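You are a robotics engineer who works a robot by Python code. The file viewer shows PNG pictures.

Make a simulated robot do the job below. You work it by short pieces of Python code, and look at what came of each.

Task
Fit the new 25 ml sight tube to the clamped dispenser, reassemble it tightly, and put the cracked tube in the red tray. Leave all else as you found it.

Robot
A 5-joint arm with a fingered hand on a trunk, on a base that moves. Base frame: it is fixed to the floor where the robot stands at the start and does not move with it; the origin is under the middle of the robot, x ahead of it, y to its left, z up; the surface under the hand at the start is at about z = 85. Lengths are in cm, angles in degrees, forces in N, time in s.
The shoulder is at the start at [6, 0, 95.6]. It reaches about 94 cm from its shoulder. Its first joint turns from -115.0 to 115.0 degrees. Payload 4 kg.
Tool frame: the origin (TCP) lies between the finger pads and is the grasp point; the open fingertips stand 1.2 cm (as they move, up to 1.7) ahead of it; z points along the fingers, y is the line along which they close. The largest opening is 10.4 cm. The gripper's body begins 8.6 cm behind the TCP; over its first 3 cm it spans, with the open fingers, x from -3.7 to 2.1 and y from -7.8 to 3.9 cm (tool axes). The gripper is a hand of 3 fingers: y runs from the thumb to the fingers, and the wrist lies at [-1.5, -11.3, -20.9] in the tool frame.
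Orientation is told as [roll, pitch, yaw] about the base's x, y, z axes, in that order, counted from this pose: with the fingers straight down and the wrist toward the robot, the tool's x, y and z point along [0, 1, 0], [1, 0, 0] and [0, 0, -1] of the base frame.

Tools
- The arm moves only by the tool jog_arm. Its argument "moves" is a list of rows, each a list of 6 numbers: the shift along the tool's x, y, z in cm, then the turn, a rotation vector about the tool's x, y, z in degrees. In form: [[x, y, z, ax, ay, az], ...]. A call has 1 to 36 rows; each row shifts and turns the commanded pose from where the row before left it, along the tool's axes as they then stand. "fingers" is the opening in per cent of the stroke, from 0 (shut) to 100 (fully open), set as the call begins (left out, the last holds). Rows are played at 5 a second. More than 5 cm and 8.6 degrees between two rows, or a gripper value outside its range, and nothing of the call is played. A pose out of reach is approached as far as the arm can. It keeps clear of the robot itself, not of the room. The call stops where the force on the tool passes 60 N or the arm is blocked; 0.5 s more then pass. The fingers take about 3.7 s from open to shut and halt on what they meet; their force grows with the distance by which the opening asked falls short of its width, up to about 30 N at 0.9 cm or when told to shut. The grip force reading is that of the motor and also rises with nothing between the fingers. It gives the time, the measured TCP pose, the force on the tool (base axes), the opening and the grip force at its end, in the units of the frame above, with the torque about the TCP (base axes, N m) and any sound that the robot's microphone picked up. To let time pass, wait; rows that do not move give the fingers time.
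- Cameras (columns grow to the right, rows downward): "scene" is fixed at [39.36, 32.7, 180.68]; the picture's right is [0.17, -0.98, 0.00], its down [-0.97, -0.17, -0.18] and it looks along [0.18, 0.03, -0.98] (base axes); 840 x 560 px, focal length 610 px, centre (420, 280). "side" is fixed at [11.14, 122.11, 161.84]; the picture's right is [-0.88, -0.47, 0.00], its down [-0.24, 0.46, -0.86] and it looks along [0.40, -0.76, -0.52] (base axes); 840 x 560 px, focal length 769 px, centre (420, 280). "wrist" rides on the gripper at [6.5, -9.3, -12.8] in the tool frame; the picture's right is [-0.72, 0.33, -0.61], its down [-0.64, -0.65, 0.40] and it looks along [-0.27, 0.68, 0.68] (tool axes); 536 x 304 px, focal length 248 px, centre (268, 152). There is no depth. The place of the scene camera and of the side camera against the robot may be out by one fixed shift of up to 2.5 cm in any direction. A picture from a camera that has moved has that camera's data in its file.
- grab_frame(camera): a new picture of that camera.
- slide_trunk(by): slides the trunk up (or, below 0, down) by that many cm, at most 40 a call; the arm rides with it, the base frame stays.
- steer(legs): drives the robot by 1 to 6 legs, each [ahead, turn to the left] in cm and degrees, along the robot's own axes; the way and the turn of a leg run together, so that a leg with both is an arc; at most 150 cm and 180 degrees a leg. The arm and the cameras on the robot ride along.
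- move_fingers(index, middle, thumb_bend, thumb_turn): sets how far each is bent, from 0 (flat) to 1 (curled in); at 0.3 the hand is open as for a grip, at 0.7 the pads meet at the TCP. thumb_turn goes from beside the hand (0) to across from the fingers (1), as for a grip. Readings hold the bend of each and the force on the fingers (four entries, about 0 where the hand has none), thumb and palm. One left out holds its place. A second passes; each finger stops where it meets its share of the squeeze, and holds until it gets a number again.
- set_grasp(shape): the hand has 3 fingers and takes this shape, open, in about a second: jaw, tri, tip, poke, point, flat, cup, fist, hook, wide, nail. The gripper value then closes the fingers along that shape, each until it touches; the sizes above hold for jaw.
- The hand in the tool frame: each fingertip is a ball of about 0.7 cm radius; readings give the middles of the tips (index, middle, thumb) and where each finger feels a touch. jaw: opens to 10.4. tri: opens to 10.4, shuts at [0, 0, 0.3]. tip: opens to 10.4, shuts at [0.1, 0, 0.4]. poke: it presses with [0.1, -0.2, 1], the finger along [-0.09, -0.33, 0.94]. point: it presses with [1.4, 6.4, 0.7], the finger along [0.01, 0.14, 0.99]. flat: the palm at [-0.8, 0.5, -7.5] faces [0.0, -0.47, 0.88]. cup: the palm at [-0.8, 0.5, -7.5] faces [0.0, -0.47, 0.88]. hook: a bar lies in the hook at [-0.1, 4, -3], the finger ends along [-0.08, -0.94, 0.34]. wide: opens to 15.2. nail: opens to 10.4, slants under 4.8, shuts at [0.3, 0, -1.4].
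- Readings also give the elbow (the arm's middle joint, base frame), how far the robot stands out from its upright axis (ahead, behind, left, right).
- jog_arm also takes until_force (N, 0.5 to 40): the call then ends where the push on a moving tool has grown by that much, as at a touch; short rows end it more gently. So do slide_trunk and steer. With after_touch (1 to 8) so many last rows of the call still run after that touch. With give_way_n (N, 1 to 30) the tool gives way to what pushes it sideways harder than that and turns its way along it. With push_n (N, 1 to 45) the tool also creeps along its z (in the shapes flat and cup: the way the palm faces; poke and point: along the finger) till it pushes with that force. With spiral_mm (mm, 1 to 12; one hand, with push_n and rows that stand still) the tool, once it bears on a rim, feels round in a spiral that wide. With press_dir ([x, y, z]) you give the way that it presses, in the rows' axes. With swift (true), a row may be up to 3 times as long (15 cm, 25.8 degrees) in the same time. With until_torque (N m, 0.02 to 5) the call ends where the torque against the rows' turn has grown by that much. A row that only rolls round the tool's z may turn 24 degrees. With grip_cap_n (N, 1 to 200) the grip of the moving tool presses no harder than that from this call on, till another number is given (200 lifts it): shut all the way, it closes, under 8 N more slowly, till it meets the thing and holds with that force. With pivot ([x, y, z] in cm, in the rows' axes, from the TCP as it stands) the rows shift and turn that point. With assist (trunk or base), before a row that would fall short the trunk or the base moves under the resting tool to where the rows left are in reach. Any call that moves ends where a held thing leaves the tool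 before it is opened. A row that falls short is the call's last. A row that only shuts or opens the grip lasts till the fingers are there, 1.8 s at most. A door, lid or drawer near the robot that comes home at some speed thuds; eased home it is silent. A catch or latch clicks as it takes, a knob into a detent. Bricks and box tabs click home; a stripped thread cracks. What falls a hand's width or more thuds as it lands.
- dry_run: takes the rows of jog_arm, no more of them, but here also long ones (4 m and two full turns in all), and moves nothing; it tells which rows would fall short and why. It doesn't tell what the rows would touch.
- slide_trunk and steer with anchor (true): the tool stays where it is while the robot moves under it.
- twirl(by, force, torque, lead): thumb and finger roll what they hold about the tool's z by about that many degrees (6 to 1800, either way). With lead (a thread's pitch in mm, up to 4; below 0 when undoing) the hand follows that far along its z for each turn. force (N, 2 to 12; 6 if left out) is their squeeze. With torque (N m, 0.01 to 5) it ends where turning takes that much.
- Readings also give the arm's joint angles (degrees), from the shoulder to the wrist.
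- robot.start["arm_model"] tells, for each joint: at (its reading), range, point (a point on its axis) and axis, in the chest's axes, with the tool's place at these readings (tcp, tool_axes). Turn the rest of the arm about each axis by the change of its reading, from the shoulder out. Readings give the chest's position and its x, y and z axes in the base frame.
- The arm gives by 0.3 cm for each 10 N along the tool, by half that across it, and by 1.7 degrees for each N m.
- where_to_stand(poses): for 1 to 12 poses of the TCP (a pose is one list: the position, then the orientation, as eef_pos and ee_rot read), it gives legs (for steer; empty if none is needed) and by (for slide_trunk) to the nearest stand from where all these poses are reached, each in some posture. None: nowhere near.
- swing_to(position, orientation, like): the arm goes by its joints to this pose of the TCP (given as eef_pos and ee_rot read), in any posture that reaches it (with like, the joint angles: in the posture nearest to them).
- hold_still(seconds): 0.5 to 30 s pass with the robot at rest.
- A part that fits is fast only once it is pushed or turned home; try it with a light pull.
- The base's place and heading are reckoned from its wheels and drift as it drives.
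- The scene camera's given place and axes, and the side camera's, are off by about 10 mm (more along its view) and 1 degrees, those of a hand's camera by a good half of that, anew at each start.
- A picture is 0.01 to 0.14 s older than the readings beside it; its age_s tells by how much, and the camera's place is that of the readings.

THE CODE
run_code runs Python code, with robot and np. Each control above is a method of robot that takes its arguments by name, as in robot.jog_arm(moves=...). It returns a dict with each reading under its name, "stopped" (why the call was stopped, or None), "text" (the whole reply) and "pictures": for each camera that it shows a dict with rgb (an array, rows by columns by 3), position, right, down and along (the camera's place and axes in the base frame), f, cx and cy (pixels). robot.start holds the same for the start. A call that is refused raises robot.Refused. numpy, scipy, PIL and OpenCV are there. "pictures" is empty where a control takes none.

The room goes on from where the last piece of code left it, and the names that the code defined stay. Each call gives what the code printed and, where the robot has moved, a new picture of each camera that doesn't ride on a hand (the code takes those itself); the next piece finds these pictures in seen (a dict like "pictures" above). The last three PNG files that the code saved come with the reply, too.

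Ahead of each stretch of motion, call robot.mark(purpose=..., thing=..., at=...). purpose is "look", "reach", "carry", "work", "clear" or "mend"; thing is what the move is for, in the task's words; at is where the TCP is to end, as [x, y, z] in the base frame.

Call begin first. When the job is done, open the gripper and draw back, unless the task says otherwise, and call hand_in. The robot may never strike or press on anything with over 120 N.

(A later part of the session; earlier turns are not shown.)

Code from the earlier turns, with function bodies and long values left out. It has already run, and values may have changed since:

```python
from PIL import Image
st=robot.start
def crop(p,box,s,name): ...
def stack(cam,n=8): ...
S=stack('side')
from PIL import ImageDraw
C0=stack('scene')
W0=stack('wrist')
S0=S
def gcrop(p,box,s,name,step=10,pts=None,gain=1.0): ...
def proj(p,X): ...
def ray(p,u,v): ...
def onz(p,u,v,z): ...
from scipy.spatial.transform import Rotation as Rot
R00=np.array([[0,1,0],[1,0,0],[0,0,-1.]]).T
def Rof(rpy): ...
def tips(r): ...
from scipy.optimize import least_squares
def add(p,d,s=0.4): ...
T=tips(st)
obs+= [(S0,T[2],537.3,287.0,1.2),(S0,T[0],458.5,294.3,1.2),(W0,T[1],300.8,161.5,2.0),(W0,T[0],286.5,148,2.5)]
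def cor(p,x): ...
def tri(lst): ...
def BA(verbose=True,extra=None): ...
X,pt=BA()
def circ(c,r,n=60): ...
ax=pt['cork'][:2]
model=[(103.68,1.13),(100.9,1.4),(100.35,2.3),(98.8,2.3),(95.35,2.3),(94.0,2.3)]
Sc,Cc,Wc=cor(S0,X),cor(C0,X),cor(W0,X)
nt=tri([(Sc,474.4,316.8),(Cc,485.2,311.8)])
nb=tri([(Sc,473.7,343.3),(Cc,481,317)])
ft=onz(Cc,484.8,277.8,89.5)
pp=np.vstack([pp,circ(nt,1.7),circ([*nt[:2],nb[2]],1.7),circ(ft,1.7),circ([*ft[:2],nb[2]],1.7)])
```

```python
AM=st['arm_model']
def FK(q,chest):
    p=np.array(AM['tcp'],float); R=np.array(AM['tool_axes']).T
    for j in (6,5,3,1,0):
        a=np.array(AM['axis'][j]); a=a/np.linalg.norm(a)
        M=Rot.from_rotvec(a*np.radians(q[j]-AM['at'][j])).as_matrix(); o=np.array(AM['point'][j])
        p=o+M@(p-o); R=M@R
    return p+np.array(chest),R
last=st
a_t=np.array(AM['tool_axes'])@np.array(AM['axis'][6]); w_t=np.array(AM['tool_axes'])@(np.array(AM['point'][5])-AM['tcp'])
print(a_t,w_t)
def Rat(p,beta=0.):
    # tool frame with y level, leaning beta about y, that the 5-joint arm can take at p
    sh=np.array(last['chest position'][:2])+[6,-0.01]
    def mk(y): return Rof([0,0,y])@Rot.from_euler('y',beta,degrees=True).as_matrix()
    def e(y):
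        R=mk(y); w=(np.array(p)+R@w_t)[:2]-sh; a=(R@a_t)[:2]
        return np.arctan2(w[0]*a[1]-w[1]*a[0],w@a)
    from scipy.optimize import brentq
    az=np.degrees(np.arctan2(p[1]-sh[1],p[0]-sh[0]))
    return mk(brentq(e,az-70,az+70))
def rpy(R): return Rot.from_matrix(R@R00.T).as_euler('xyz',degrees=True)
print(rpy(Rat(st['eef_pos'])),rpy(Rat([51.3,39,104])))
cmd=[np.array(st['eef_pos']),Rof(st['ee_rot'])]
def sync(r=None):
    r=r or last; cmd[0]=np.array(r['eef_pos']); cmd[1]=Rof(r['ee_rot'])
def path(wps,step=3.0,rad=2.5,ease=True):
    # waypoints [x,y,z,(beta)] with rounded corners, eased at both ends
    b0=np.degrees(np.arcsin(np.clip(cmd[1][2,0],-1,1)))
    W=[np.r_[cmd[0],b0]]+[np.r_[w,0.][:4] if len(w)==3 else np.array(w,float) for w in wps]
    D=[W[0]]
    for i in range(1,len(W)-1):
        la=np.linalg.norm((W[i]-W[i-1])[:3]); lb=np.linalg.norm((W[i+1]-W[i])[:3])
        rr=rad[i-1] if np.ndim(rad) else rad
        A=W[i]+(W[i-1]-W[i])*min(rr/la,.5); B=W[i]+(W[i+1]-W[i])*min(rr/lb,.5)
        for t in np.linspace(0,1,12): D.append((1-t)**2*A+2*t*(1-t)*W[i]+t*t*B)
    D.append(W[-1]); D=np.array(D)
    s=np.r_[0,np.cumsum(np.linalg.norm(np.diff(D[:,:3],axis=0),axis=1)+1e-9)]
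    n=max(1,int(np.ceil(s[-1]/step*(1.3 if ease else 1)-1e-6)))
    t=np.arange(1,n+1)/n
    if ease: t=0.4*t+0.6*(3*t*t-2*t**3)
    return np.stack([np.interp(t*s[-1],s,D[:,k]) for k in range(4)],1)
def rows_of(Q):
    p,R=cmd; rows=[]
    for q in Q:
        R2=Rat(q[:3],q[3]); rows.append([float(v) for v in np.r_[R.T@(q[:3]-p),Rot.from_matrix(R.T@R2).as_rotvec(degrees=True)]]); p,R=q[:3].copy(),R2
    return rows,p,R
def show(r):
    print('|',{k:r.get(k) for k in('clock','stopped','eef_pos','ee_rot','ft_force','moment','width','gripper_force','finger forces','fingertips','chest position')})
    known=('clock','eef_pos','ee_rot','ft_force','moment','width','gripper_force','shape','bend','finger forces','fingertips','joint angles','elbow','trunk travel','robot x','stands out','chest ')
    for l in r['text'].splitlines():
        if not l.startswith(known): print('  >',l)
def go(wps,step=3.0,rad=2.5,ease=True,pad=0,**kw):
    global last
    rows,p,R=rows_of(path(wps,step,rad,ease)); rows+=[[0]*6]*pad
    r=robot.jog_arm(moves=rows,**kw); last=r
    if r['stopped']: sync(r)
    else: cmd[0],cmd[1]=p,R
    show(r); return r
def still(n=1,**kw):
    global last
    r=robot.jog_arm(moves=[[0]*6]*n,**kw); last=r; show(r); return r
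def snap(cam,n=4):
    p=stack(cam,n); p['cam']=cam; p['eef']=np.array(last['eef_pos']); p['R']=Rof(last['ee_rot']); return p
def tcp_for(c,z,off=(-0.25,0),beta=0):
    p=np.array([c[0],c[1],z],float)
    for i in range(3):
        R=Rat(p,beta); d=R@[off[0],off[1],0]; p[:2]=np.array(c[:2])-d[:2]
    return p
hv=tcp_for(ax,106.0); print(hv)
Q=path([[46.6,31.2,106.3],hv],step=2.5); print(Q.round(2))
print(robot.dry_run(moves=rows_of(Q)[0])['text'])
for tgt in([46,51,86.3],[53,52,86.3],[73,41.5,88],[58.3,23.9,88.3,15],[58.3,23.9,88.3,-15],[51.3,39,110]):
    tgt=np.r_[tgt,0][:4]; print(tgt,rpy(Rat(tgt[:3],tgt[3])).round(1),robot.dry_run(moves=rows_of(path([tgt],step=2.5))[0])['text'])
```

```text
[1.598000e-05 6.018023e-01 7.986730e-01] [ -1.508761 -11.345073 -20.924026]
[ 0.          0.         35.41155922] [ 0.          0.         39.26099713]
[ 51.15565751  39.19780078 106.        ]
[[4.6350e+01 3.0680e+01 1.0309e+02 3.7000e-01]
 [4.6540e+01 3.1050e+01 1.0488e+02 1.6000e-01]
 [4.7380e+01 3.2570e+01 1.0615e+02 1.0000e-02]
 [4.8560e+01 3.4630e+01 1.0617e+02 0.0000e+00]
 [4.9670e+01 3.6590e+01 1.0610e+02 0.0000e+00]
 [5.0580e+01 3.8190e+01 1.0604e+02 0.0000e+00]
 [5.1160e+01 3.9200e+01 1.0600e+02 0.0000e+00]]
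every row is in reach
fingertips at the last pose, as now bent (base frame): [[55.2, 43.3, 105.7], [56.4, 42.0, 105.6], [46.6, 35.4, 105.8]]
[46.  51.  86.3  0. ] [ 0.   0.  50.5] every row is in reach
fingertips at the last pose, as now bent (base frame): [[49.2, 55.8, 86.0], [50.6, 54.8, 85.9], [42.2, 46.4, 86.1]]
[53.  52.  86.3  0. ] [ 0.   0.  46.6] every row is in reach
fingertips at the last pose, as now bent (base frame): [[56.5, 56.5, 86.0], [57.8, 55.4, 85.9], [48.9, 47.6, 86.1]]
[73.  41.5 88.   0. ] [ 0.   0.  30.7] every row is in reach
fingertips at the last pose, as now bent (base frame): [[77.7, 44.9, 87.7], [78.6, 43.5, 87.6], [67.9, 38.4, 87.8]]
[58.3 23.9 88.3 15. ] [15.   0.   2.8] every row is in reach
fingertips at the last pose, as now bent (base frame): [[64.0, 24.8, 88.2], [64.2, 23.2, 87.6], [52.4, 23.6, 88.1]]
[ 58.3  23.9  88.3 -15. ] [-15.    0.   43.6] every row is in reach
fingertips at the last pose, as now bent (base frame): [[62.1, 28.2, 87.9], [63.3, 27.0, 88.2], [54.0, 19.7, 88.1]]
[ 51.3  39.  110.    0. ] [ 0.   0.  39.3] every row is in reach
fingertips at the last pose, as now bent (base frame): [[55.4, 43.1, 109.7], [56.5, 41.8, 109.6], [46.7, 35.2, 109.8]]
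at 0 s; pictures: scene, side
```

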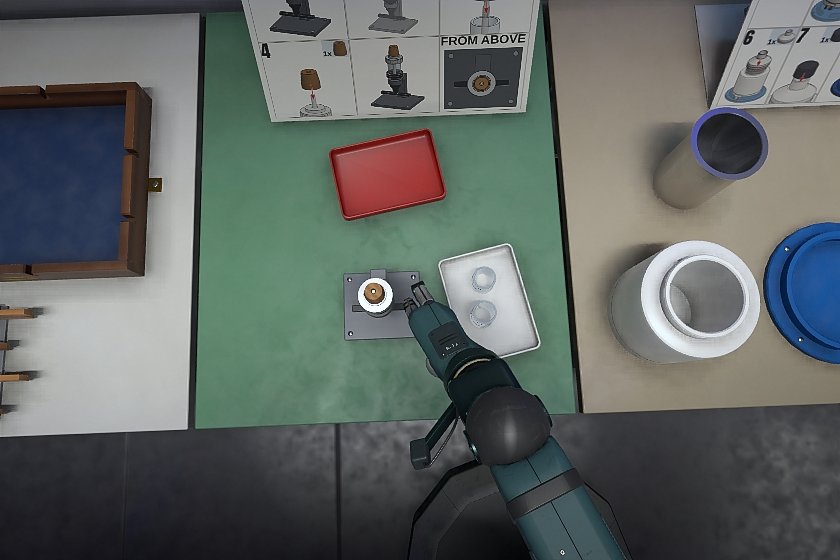

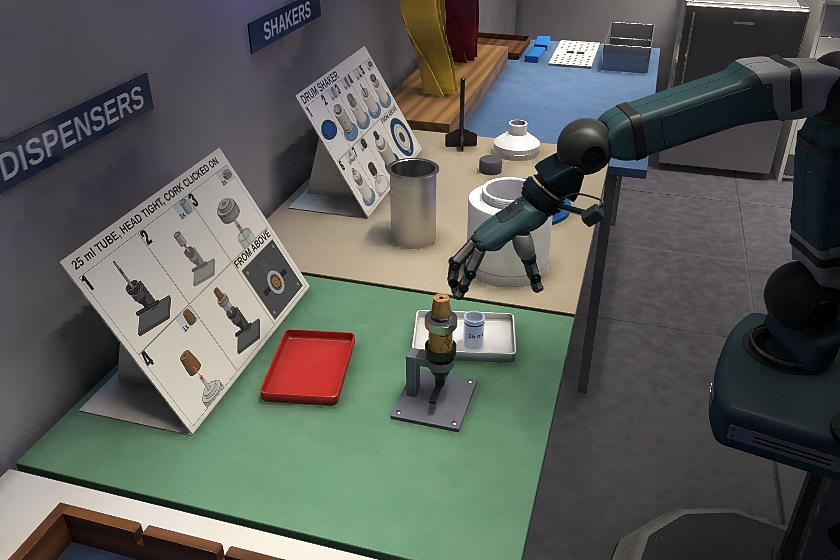

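```python
robot.mark(purpose='reach',thing='cork of the dispenser',at=[float(hv[0]),float(hv[1]),102.4])
r=go([[46.6,31.2,106.3],hv],step=2.5,fingers=50)
W1=snap('wrist');S1=snap('side');C1=snap('scene');r1=r
pp=np.vstack([circ([*ax,z],rr) for z,rr in model[:3]]+[tips(r)]+[pt[k] for k in('FL','FR','NL','NR')])
gcrop(W1,(130,100,330,304),5.5,'a.png',gain=1.4,pts=proj(cor(W1,X),pp))
gcrop(S1,(400,230,500,340),10,'b.png',gain=1.4,pts=proj(cor(S1,X),pp))
```

```text
| {'clock': 1.9, 'stopped': None, 'eef_pos': [50.98, 39.19, 105.99], 'ee_rot': [0.2, -0.1, 39.5], 'ft_force': [-0.2, -0.9, 0.0], 'moment': [0.03, -0.01, 0.02], 'width': 5.16, 'gripper_force': 0.2, 'finger forces': [0.0, 0.1, 0.0, 0.0, 0.1, 0.0], 'fingertips': [[0.6, 3.27, 0.48], [-1.19, 3.21, 0.44], [0.0, -3.36, 0.4]], 'chest position': [-0.09, -0.04, 95.51]}
  > joints allow a turn about the tool's z of: [0.0, 0.0]
at 2 s; pictures: scene, side, a.png, b.png
```

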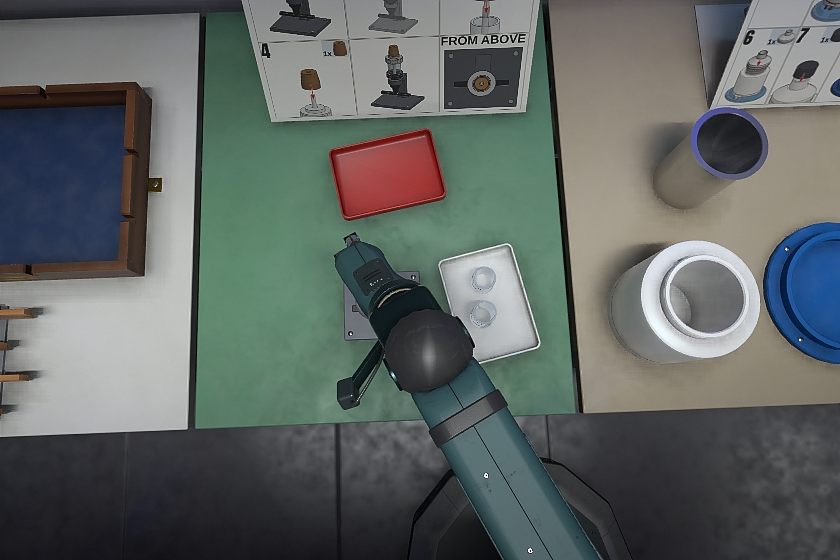

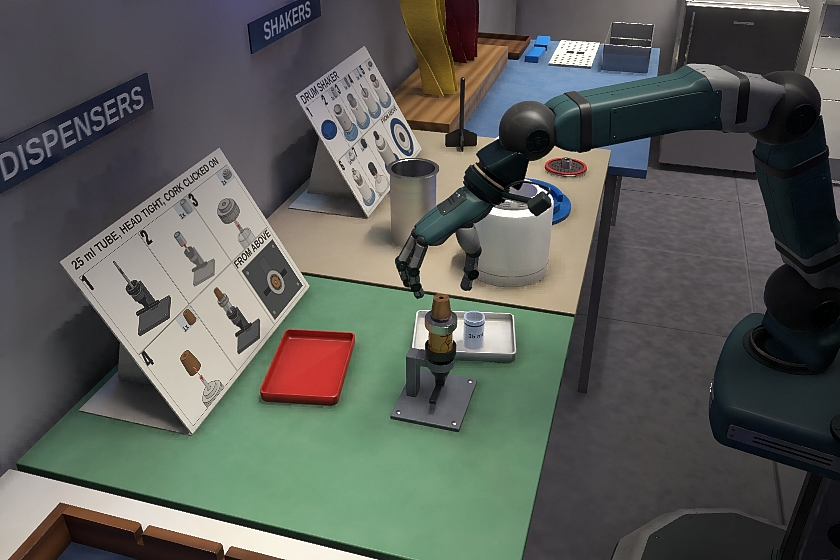

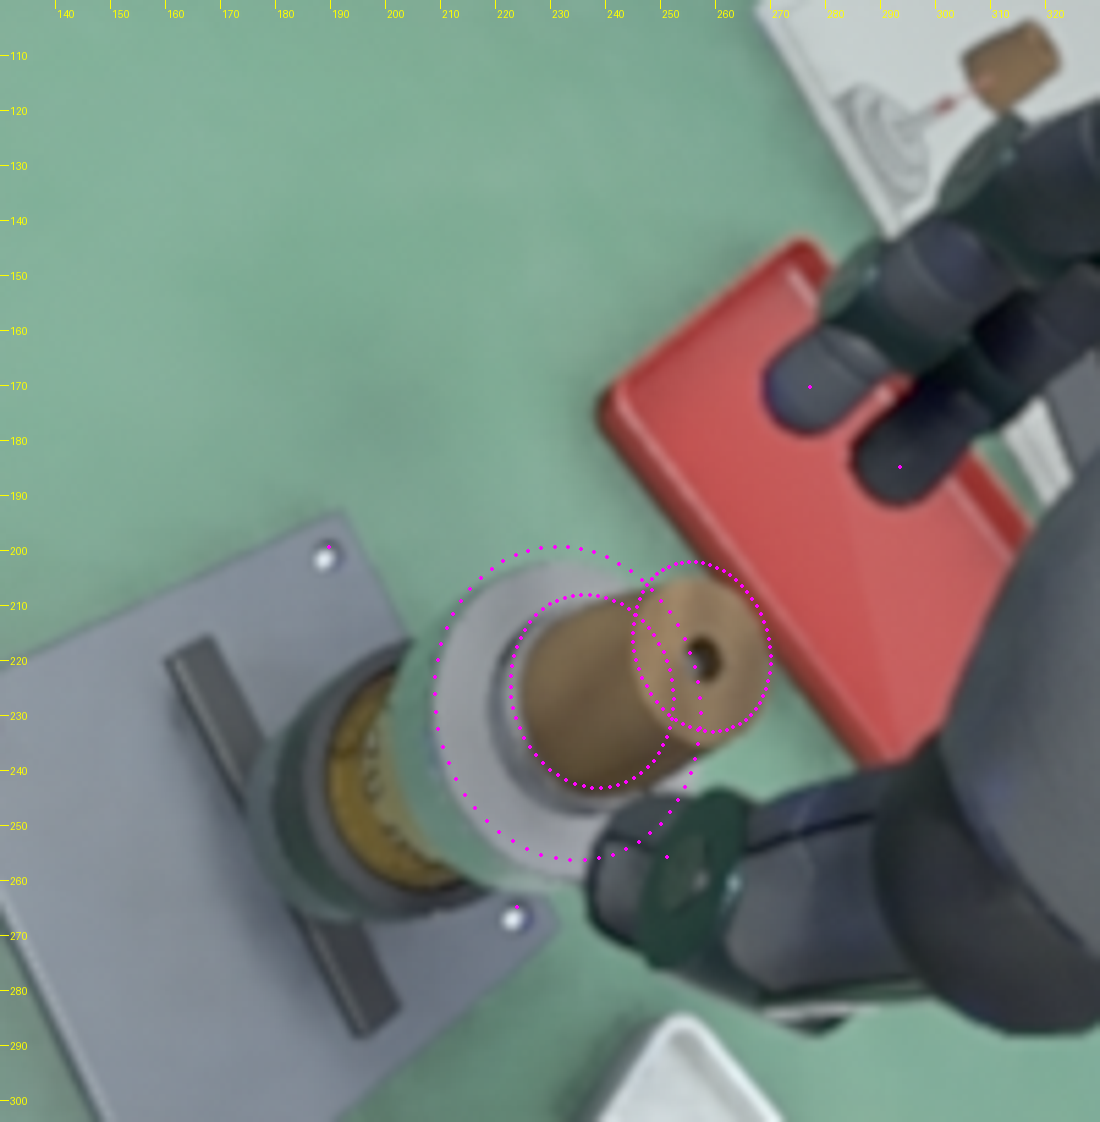

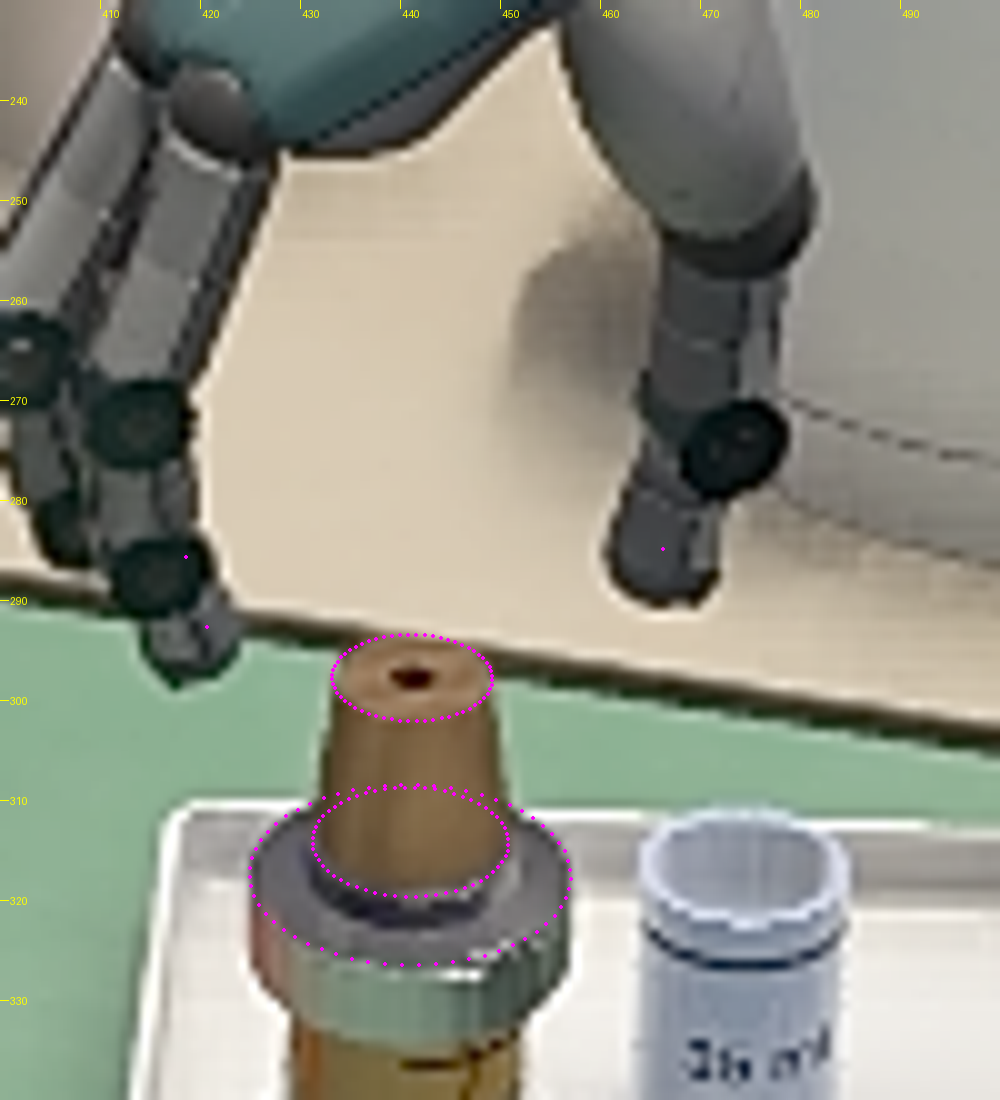

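```python
add(W1,dict(FL=(189.4,201.2),FR=(223.7,266.8),cork=(257.6,219.8)),0.8)
T=tips(r1)
obs+=[(W1,T[0],277.0,170.4,1.2),(W1,T[1],293.2,183.8,1.2),(S1,T[2],466.4,285.3,0.8),(S1,T[0],419.2,293.6,1.0)]
X,pt=BA(); ax=pt['cork'][:2]
print(FK(r1['joint angles'],r1['chest position'])[0],FK(st['joint angles'],st['chest position'])[0],r1['joint angles'],cmd[0])
print(Rof(r1['ee_rot']).T@(pt['cork']-r1['eef_pos']))
for W in (W0,W1): print(W['R'].T@(W['position']-W['eef']),W['R'].T@W['along'])
```

```text
cost 7.533230733173452
[[ 0.17  0.17 -0.2 ]
 [-0.26 -0.03 -0.84]
 [-0.13 -0.87  0.  ]
 [ 0.29 -0.2   0.23]
 [ 0.41  0.37  0.38]
 [-0.14  0.58 -0.12]
 [ 0.08 -1.56 -0.45]]
FL [55.26 44.62 85.69] [0.15 0.11 0.15]
FR [57.28 34.83 85.69] [0.15 0.12 0.15]
NL [46.94 42.92 85.69] [0.12 0.1  0.15]
NR [48.97 33.13 85.69] [0.13 0.1  0.15]
cardL [79.36 62.26 85.27] [0.28 0.23 0.25]
cardR [87.98 20.73 85.28] [0.36 0.27 0.26]
cork [ 51.27  38.85 103.7 ] [0.09 0.06 0.09]
[]
[ 50.90695676  39.13681376 105.86299579] [ 46.13297419  30.33572738 101.82508314] [-39.6, 15.4, 0.0, 81.4, 0.0, 46.1, 0.1] [ 51.15565751  39.19780078 106.        ]
[-0.45066941  0.00451493  2.28722866]
[  6.37865784  -9.25988392 -12.89482741] [-0.26849759  0.68361163  0.67868279]
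[  6.43288001  -9.25233918 -12.75379059] [-0.27046693  0.68343454  0.67815388]
at 2 s; pictures: none, as the robot has not moved
```

```python
g=cmd[0]+cmd[1]@[-0.17,0,0]; g[2]=102.6
r=go([g],step=1.5,fingers=38)
r=still(1,fingers=0)
print(r['text'])
W2=snap('wrist');S2=snap('side');r2=r
gcrop(W2,(180,130,330,290),6,'a.png',gain=1.4)
gcrop(S2,(400,260,490,350),10,'b.png',gain=1.4)
```

```text
| {'clock': 3.0, 'stopped': None, 'eef_pos': [51.18, 39.08, 102.46], 'ee_rot': [0.1, -0.1, 39.4], 'ft_force': [0.5, 0.8, -0.1], 'moment': [0.01, 0.0, -0.02], 'width': 3.86, 'gripper_force': 0.0, 'finger forces': [0.1, 0.0, 0.0, 0.0, 0.0, 0.0], 'fingertips': [[0.64, 2.73, 0.44], [-1.17, 2.57, 0.36], [-0.01, -2.65, 0.28]], 'chest position': [-0.09, -0.04, 95.51]}
  > joints allow a turn about the tool's z of: [0.0, 0.0]
| {'clock': 4.7, 'stopped': None, 'eef_pos': [51.21, 39.02, 102.52], 'ee_rot': [0.1, -0.1, 39.4], 'ft_force': [-1.8, 0.1, 0.7], 'moment': [0.03, -0.02, -0.05], 'width': 1.55, 'gripper_force': 28.6, 'finger forces': [12.9, 7.8, 0.1, 0.1, 22.0, 0.1], 'fingertips': [[0.79, 1.33, 0.41], [-1.09, 1.58, 0.41], [0.02, -1.74, 0.28]], 'chest position': [-0.1, -0.04, 95.51]}
  > mean force: [-0.17, 0.03, 0.18]
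  > touch: [[0.51, 0.96, 0.41], [-0.75, 1.07, 0.42], [-0.04, -1.26, 0.34]]
  > joints allow a turn about the tool's z of: [0.0, 0.0]
clock: 4.7
eef_pos: [51.21, 39.02, 102.52]
ee_rot: [0.1, -0.1, 39.4]
ft_force: [-1.8, 0.1, 0.7]
mean force: [-0.17, 0.03, 0.18]
moment: [0.03, -0.02, -0.05]
width: 1.55
gripper_force: 28.6
shape: jaw
bend: [0.66, 0.65, 0.62, 1.0]
finger forces: [12.9, 7.8, 0.1, 0.1, 22.0, 0.1]
fingertips: [[0.79, 1.33, 0.41], [-1.09, 1.58, 0.41], [0.02, -1.74, 0.28]]
touch: [[0.51, 0.96, 0.41], [-0.75, 1.07, 0.42], [-0.04, -1.26, 0.34]]
joint angles: [-39.4, 15.8, 0.0, 86.3, 0.0, 40.8, 0.0]
elbow: [15.76, 8.04, 127.28]
joints allow a turn about the tool's z of: [0.0, 0.0]
trunk travel left (down, up): [-46.9, 52.1]
robot x, y, heading: [-0.38, -0.05, 0.1]
stands out: [56.6, 28.6, 43.2, 32.6]
chest position: [-0.1, -0.04, 95.51]
chest axes: [[1.0, 0.0, 0.0001], [0.0, 1.0, 0.0], [-0.0001, 0.0, 1.0]]
at 5 s; pictures: scene, side, a.png, b.png
```

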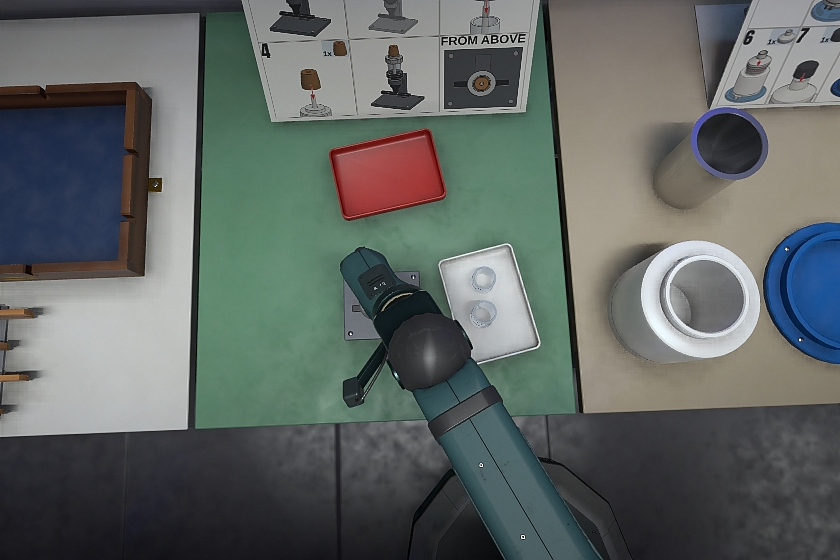

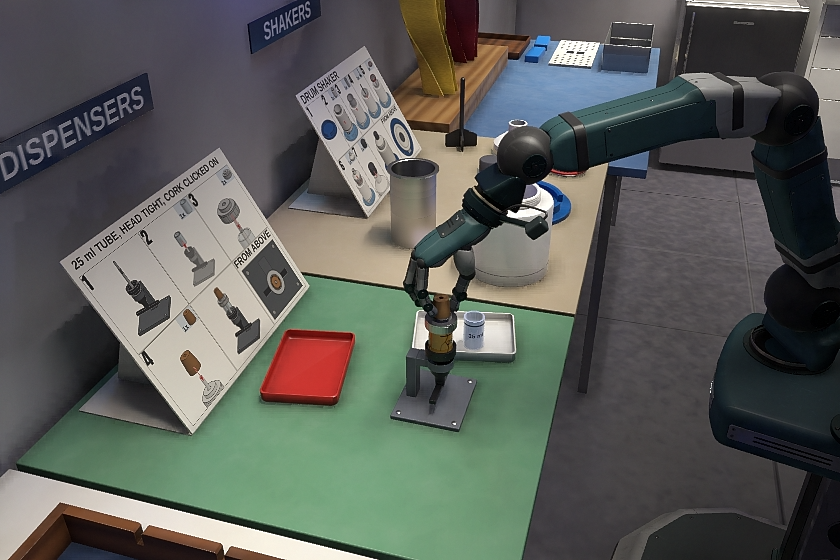

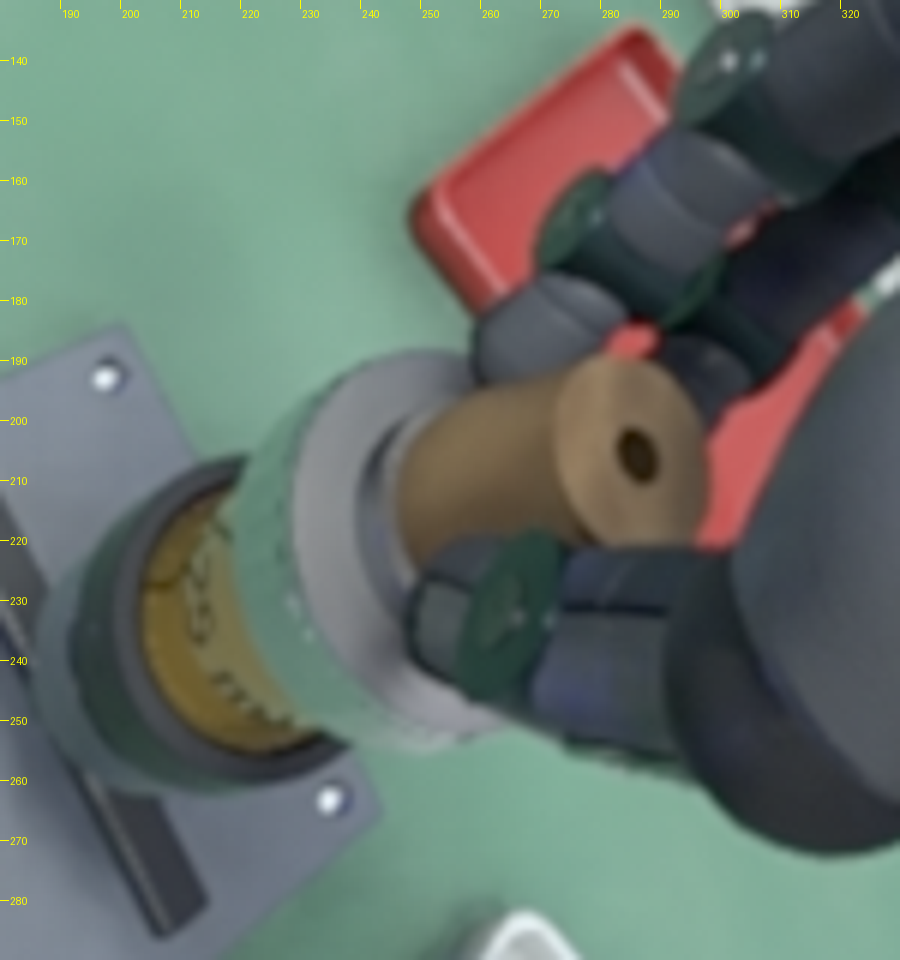

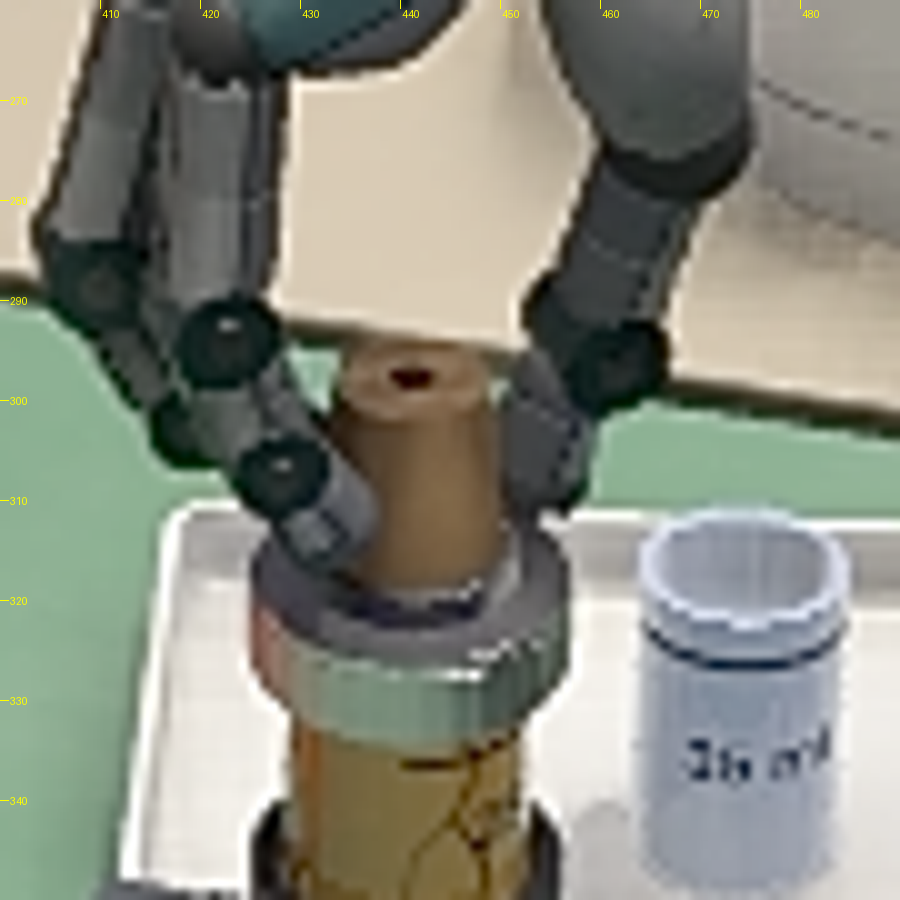

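```python
cork_cmd=cmd[0].copy(); print(cork_cmd)
robot.mark(purpose='work',thing='cork: pull it off the dispenser',at=[float(cork_cmd[0]),float(cork_cmd[1]),106.8])
r=go([[*cork_cmd[:2],106.8]],step=0.6)
W3=snap('wrist');S3=snap('side');r3=r
gcrop(W3,(180,130,330,290),6,'a.png',gain=1.4)
gcrop(S3,(400,250,490,340),10,'b.png',gain=1.4)
```

```text
[ 51.26377929  39.06661511 102.6       ]
| {'clock': 7.0, 'stopped': None, 'eef_pos': [51.16, 39.05, 106.86], 'ee_rot': [0.0, -0.1, 39.4], 'ft_force': [1.0, 0.1, -0.3], 'moment': [0.0, 0.0, 0.01], 'width': 1.38, 'gripper_force': 30.1, 'finger forces': [11.0, 17.3, 0.1, 0.0, 20.1, 0.0], 'fingertips': [[0.5, 1.09, 0.25], [-1.18, 1.61, 0.39], [0.04, -1.46, 0.18]], 'chest position': [-0.1, -0.04, 95.51]}
  > touch: [[0.08, 0.92, 0.48], [-1.1, 1.23, 0.45], [-0.15, -1.06, 0.32]]
  > joints allow a turn about the tool's z of: [0.0, 0.0]
  > heard: pop
at 7 s; pictures: scene, side, a.png, b.png
```

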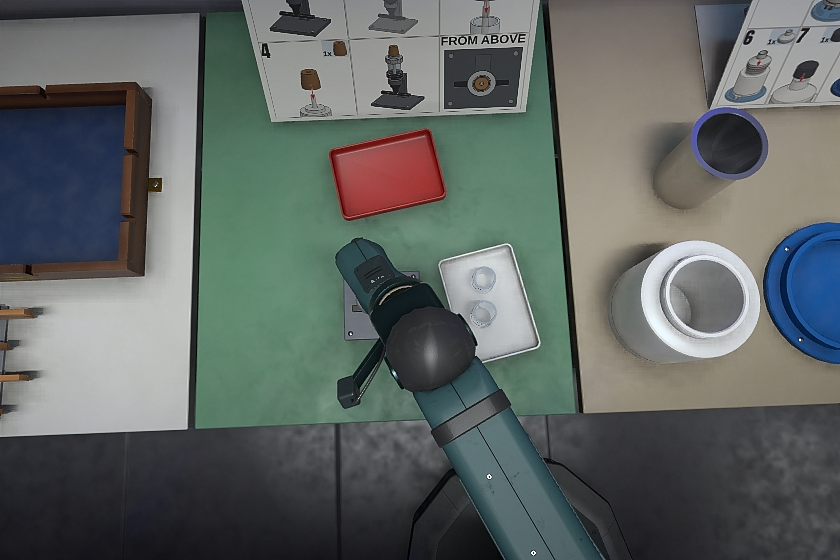

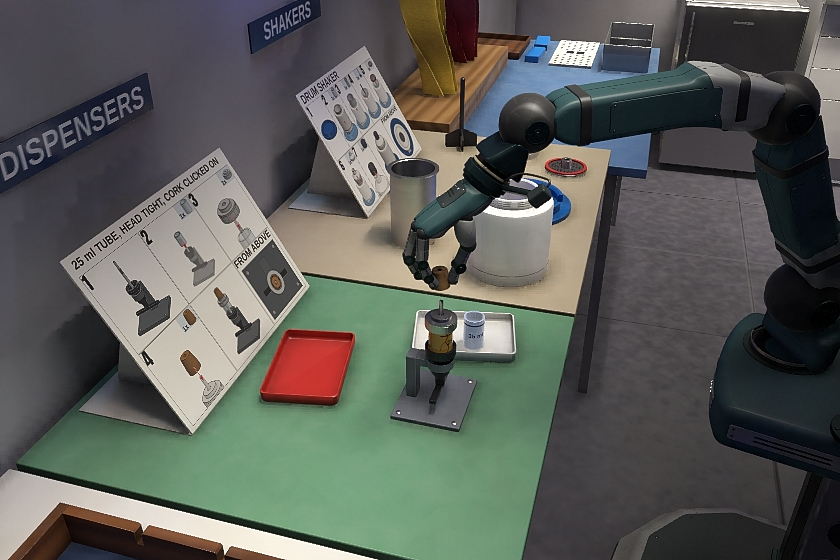

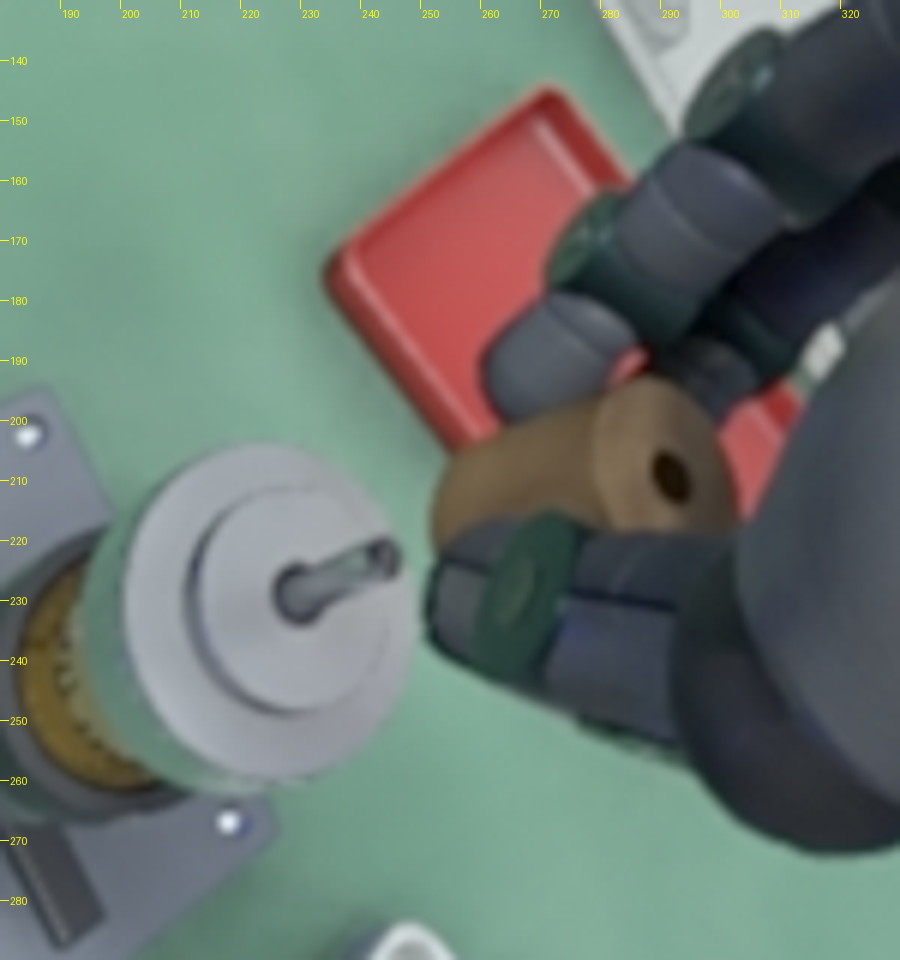

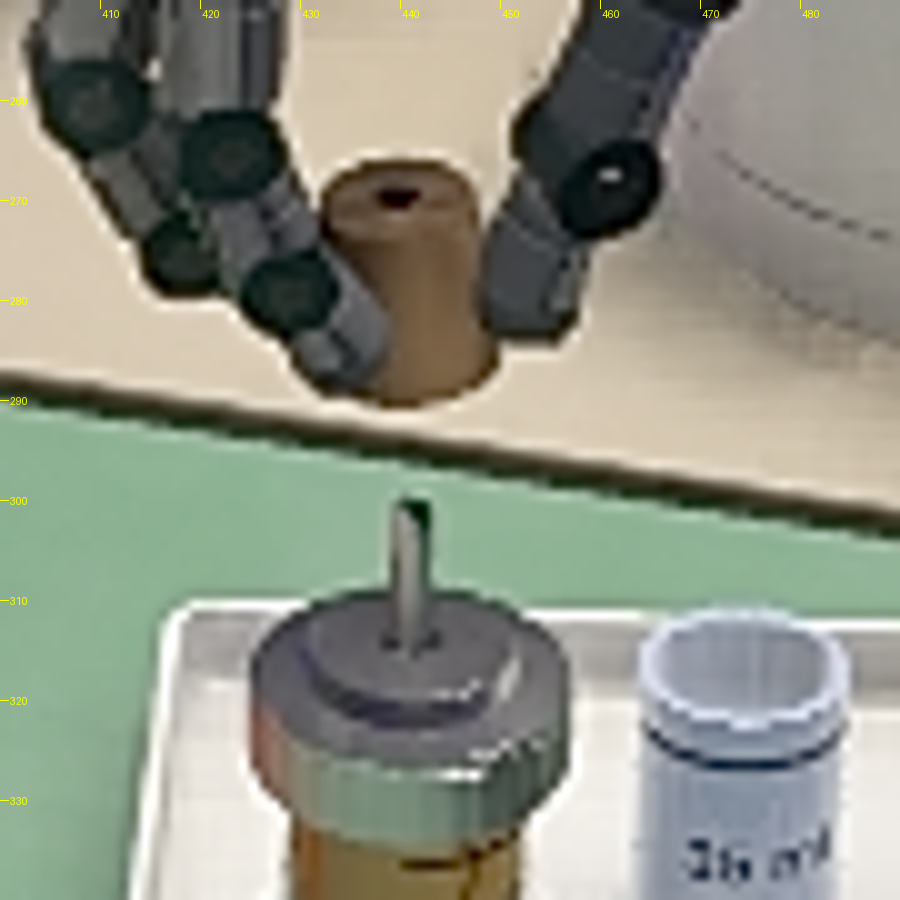

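```python
corkspot=np.array([43.,52.])
robot.mark(purpose='carry',thing='cork: set it aside on the mat',at=[43.,52.,86.7])
r=go([[44.5,49.7,106.0],[43,52,97],[43,52,87.7]],step=4.0,rad=5,grip_cap_n=10)
r=go([[43,52,86.1]],step=0.2,ease=False,until_force=2.5)
W4=snap('wrist');S4=snap('side');r4=r
u=proj(cor(S4,X),r['eef_pos']).astype(int)
gcrop(W4,(180,130,330,290),6,'a.png',gain=1.4)
gcrop(S4,(u[0]-45,u[1]-50,u[0]+45,u[1]+40),10,'b.png',gain=1.4)
```

```text
| {'clock': 7.6, 'stopped': 'stopped in row 2: the held thing left the tool; the commanded pose is now the measured one', 'eef_pos': [49.94, 41.03, 106.66], 'ee_rot': [-0.1, 0.0, 41.7], 'ft_force': [0.3, 0.1, -0.1], 'moment': [0.02, 0.03, -0.01], 'width': 0.06, 'gripper_force': 0.5, 'finger forces': [0.1, 0.0, 0.0, 0.0, 0.0, 0.0], 'fingertips': [[0.58, 0.6, 0.36], [-1.09, 0.69, 0.36], [-0.06, -0.57, 0.24]], 'chest position': [-0.09, -0.02, 95.51]}
  > joints allow a turn about the tool's z of: [0.0, 0.0]
  > heard: thud
  > stopped in row 2: the held thing left the tool; the commanded pose is now the measured one
Traceback (most recent call last):
  File "code11", line 5, in <module>
    r=go([[43,52,86.1]],step=0.2,ease=False,until_force=2.5)
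  File "code6", line 57, in go
    r=robot.jog_arm(moves=rows,**kw); last=r
Refused: the rows must be a list of 1 to 36 entries
at 8 s; pictures: scene, side
```

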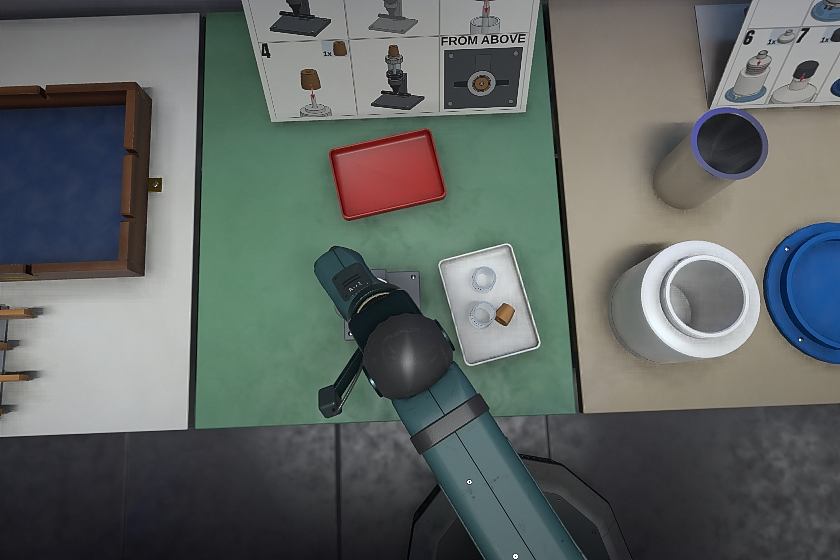

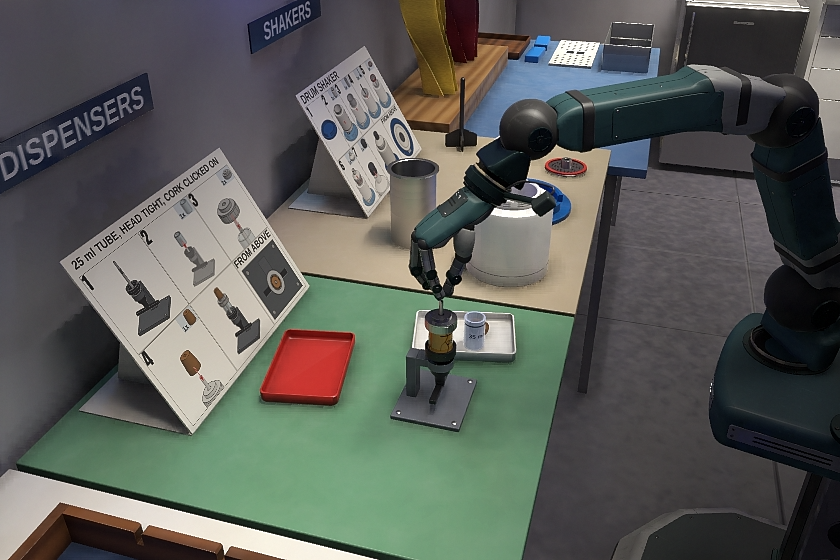

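```python
class Halt(Exception): pass
def must(r):
    if r['stopped']: raise Halt(r['stopped'])
    return r
S4=snap('side',8);C4=snap('scene',8);W4=snap('wrist');r4=last
gcrop(C4,(455,255,545,365),10,'a.png',gain=0.8)
gcrop(S4,(450,300,520,365),14,'b.png',gain=1.0)
gcrop(W4,(100,100,400,304),4,'c.png',gain=1.4)
```

```text
at 8 s; pictures: a.png, b.png, c.png
```

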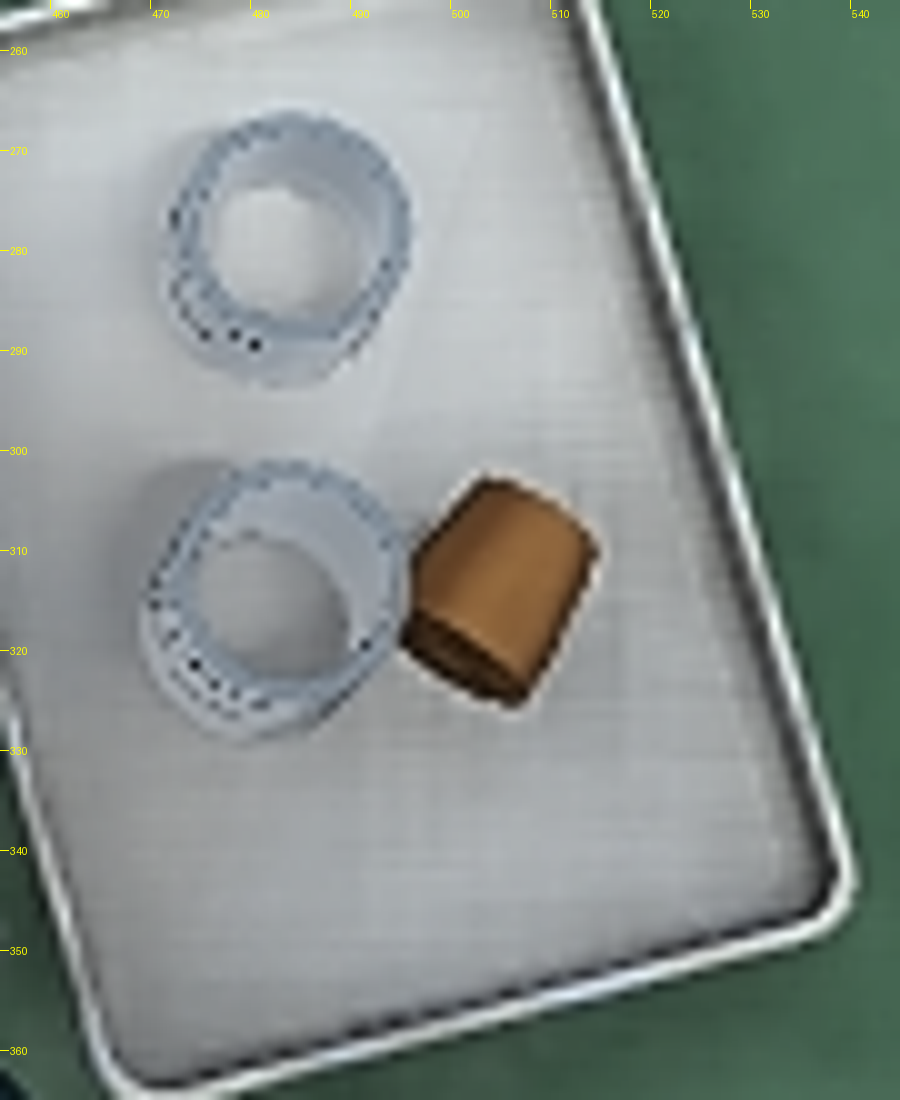

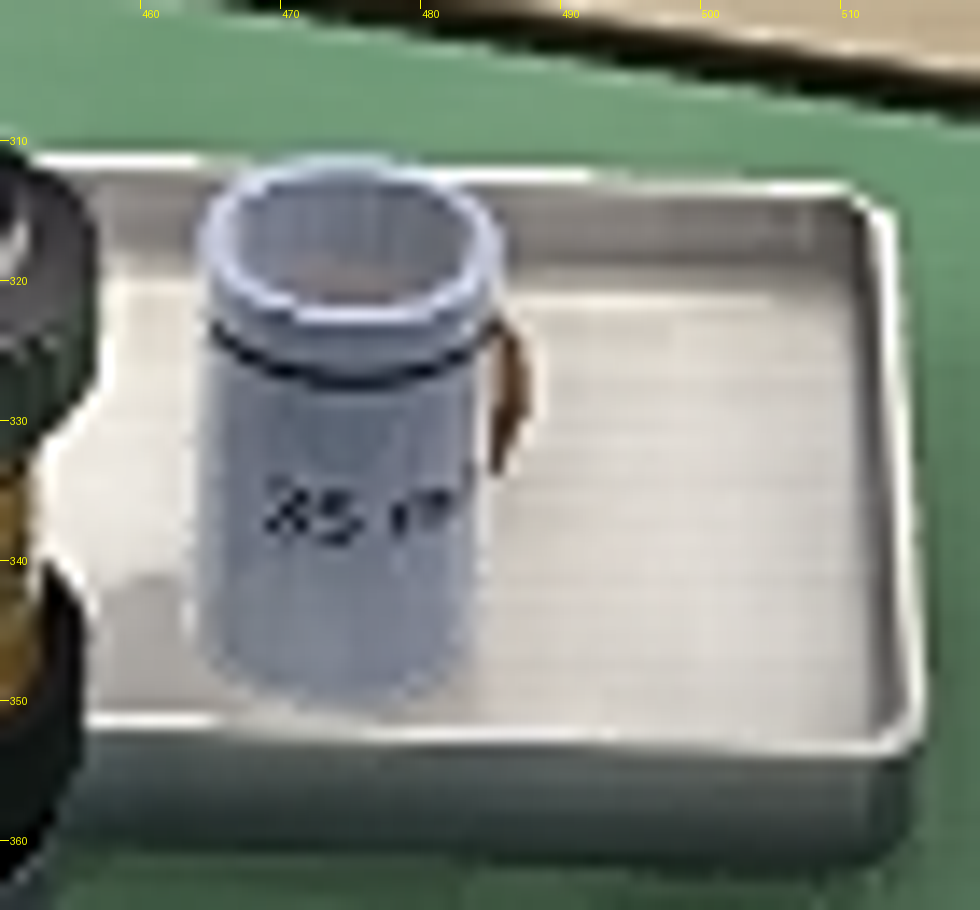

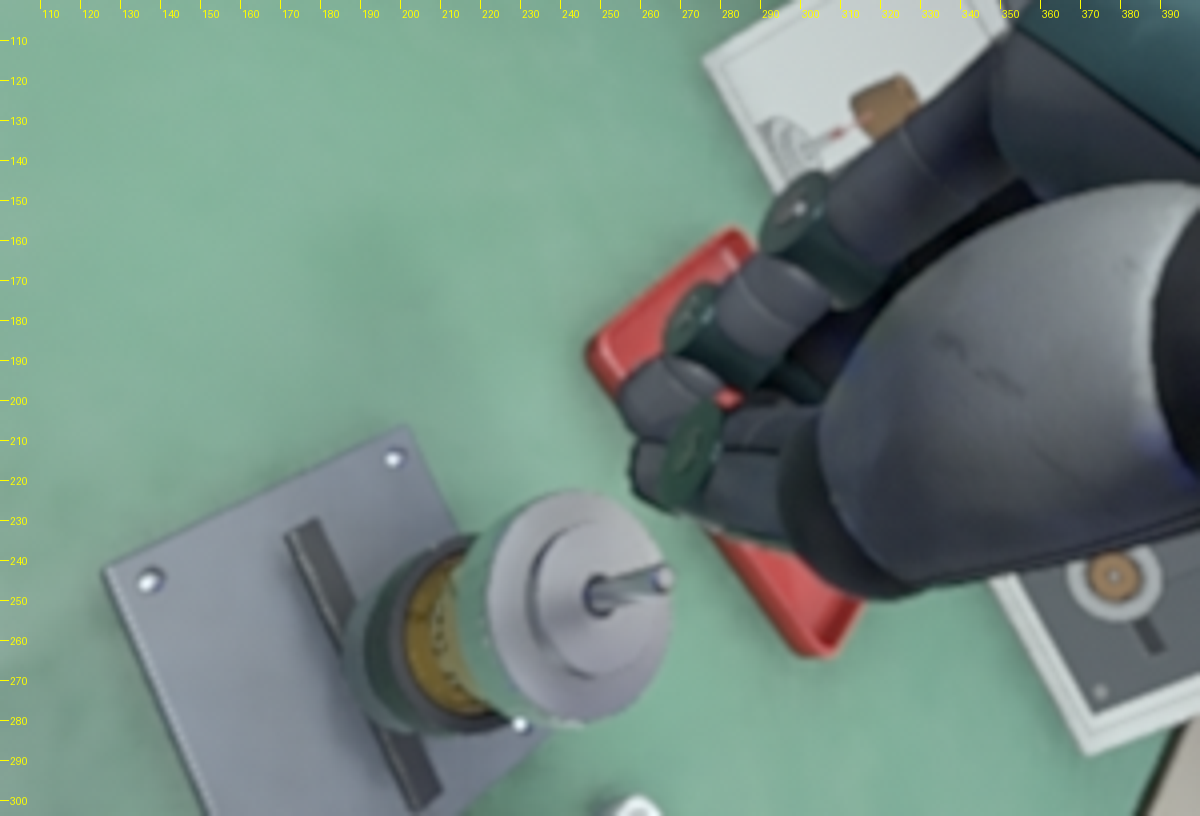

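```python
add(W2,dict(FL=(197.8,192.6),FR=(235.3,263.1),cork=(286.3,205.7)),0.8)
add(W3,dict(FL=(185,202.2),FR=(218.6,266.8),rod=(244,223.2),boss=(229.6,229)),0.8)
add(W4,dict(FL=(198.8,214.4),NL=(137.4,245.2),rod=(265.8,244.6),boss=(249.6,248.5)),0.8)
add(S3,dict(rod=(441.2,300.7),boss=(441.1,314.0)),0.5)
def extra(pt,x):
    return np.r_[(pt['rod']-pt['cork'])[:2]/0.02,(pt['boss']-pt['cork'])[:2]/0.02,(pt['cork'][:2]-[51.31,38.84])/0.06]
X,pt=BA(extra=extra); ax=pt['rod'][:2].copy()
pp=np.vstack([circ([*ax,z],rr) for z,rr in [(100.35,2.25),(98.8,2.25),(95.4,2.25)]])
gcrop(S3,(410,290,470,370),12,'a.png',gain=1.4,pts=proj(cor(S3,X),pp))
gcrop(W0,(200,70,300,170),10,'b.png',gain=1.4,pts=proj(cor(W0,X),pp))
robot.mark(purpose='reach',thing='head of the dispenser',at=[float(ax[0]),float(ax[1]),100.0])
last=robot.set_grasp(shape='tip'); show(last)
```

```text
cost 11.88125192818915
[[ 0.11  0.12 -0.15]
 [-0.25 -0.12 -0.92]
 [-0.1  -0.8  -0.04]
 [ 0.31 -0.34  0.15]
 [ 0.44  0.35  0.42]
 [-0.28  0.53 -0.  ]
 [ 0.02 -1.53 -0.43]]
FL [55.34 44.62 85.68] [0.12 0.09 0.12]
FR [57.36 34.82 85.68] [0.13 0.1  0.12]
NL [47.   42.93 85.68] [0.1  0.08 0.12]
NR [49.02 33.14 85.68] [0.11 0.08 0.12]
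boss [ 51.3   38.85 100.99] [0.05 0.04 0.09]
cardL [79.49 62.23 85.33] [0.24 0.2  0.22]
cardR [88.05 20.66 85.34] [0.31 0.24 0.22]
cork [ 51.3   38.84 103.71] [0.05 0.04 0.07]
rod [ 51.3   38.84 103.19] [0.05 0.04 0.09]
[('wrist', 'cork', [-1.2, 0.1])]
| {'clock': 9.0, 'stopped': None, 'eef_pos': [49.94, 41.04, 106.66], 'ee_rot': [-0.1, -0.1, 41.7], 'ft_force': [0.7, 0.2, -0.5], 'moment': [0.02, -0.01, -0.05], 'width': 9.14, 'gripper_force': 0.1, 'finger forces': [0.0, 0.0, 0.0, 0.0, 0.0, 0.0], 'fingertips': [[0.15, 5.56, 0.34], [-0.84, -0.57, -4.38], [0.01, -5.71, 0.18]], 'chest position': [-0.09, -0.03, 95.51]}
at 9 s; pictures: scene, side, a.png, b.png
```

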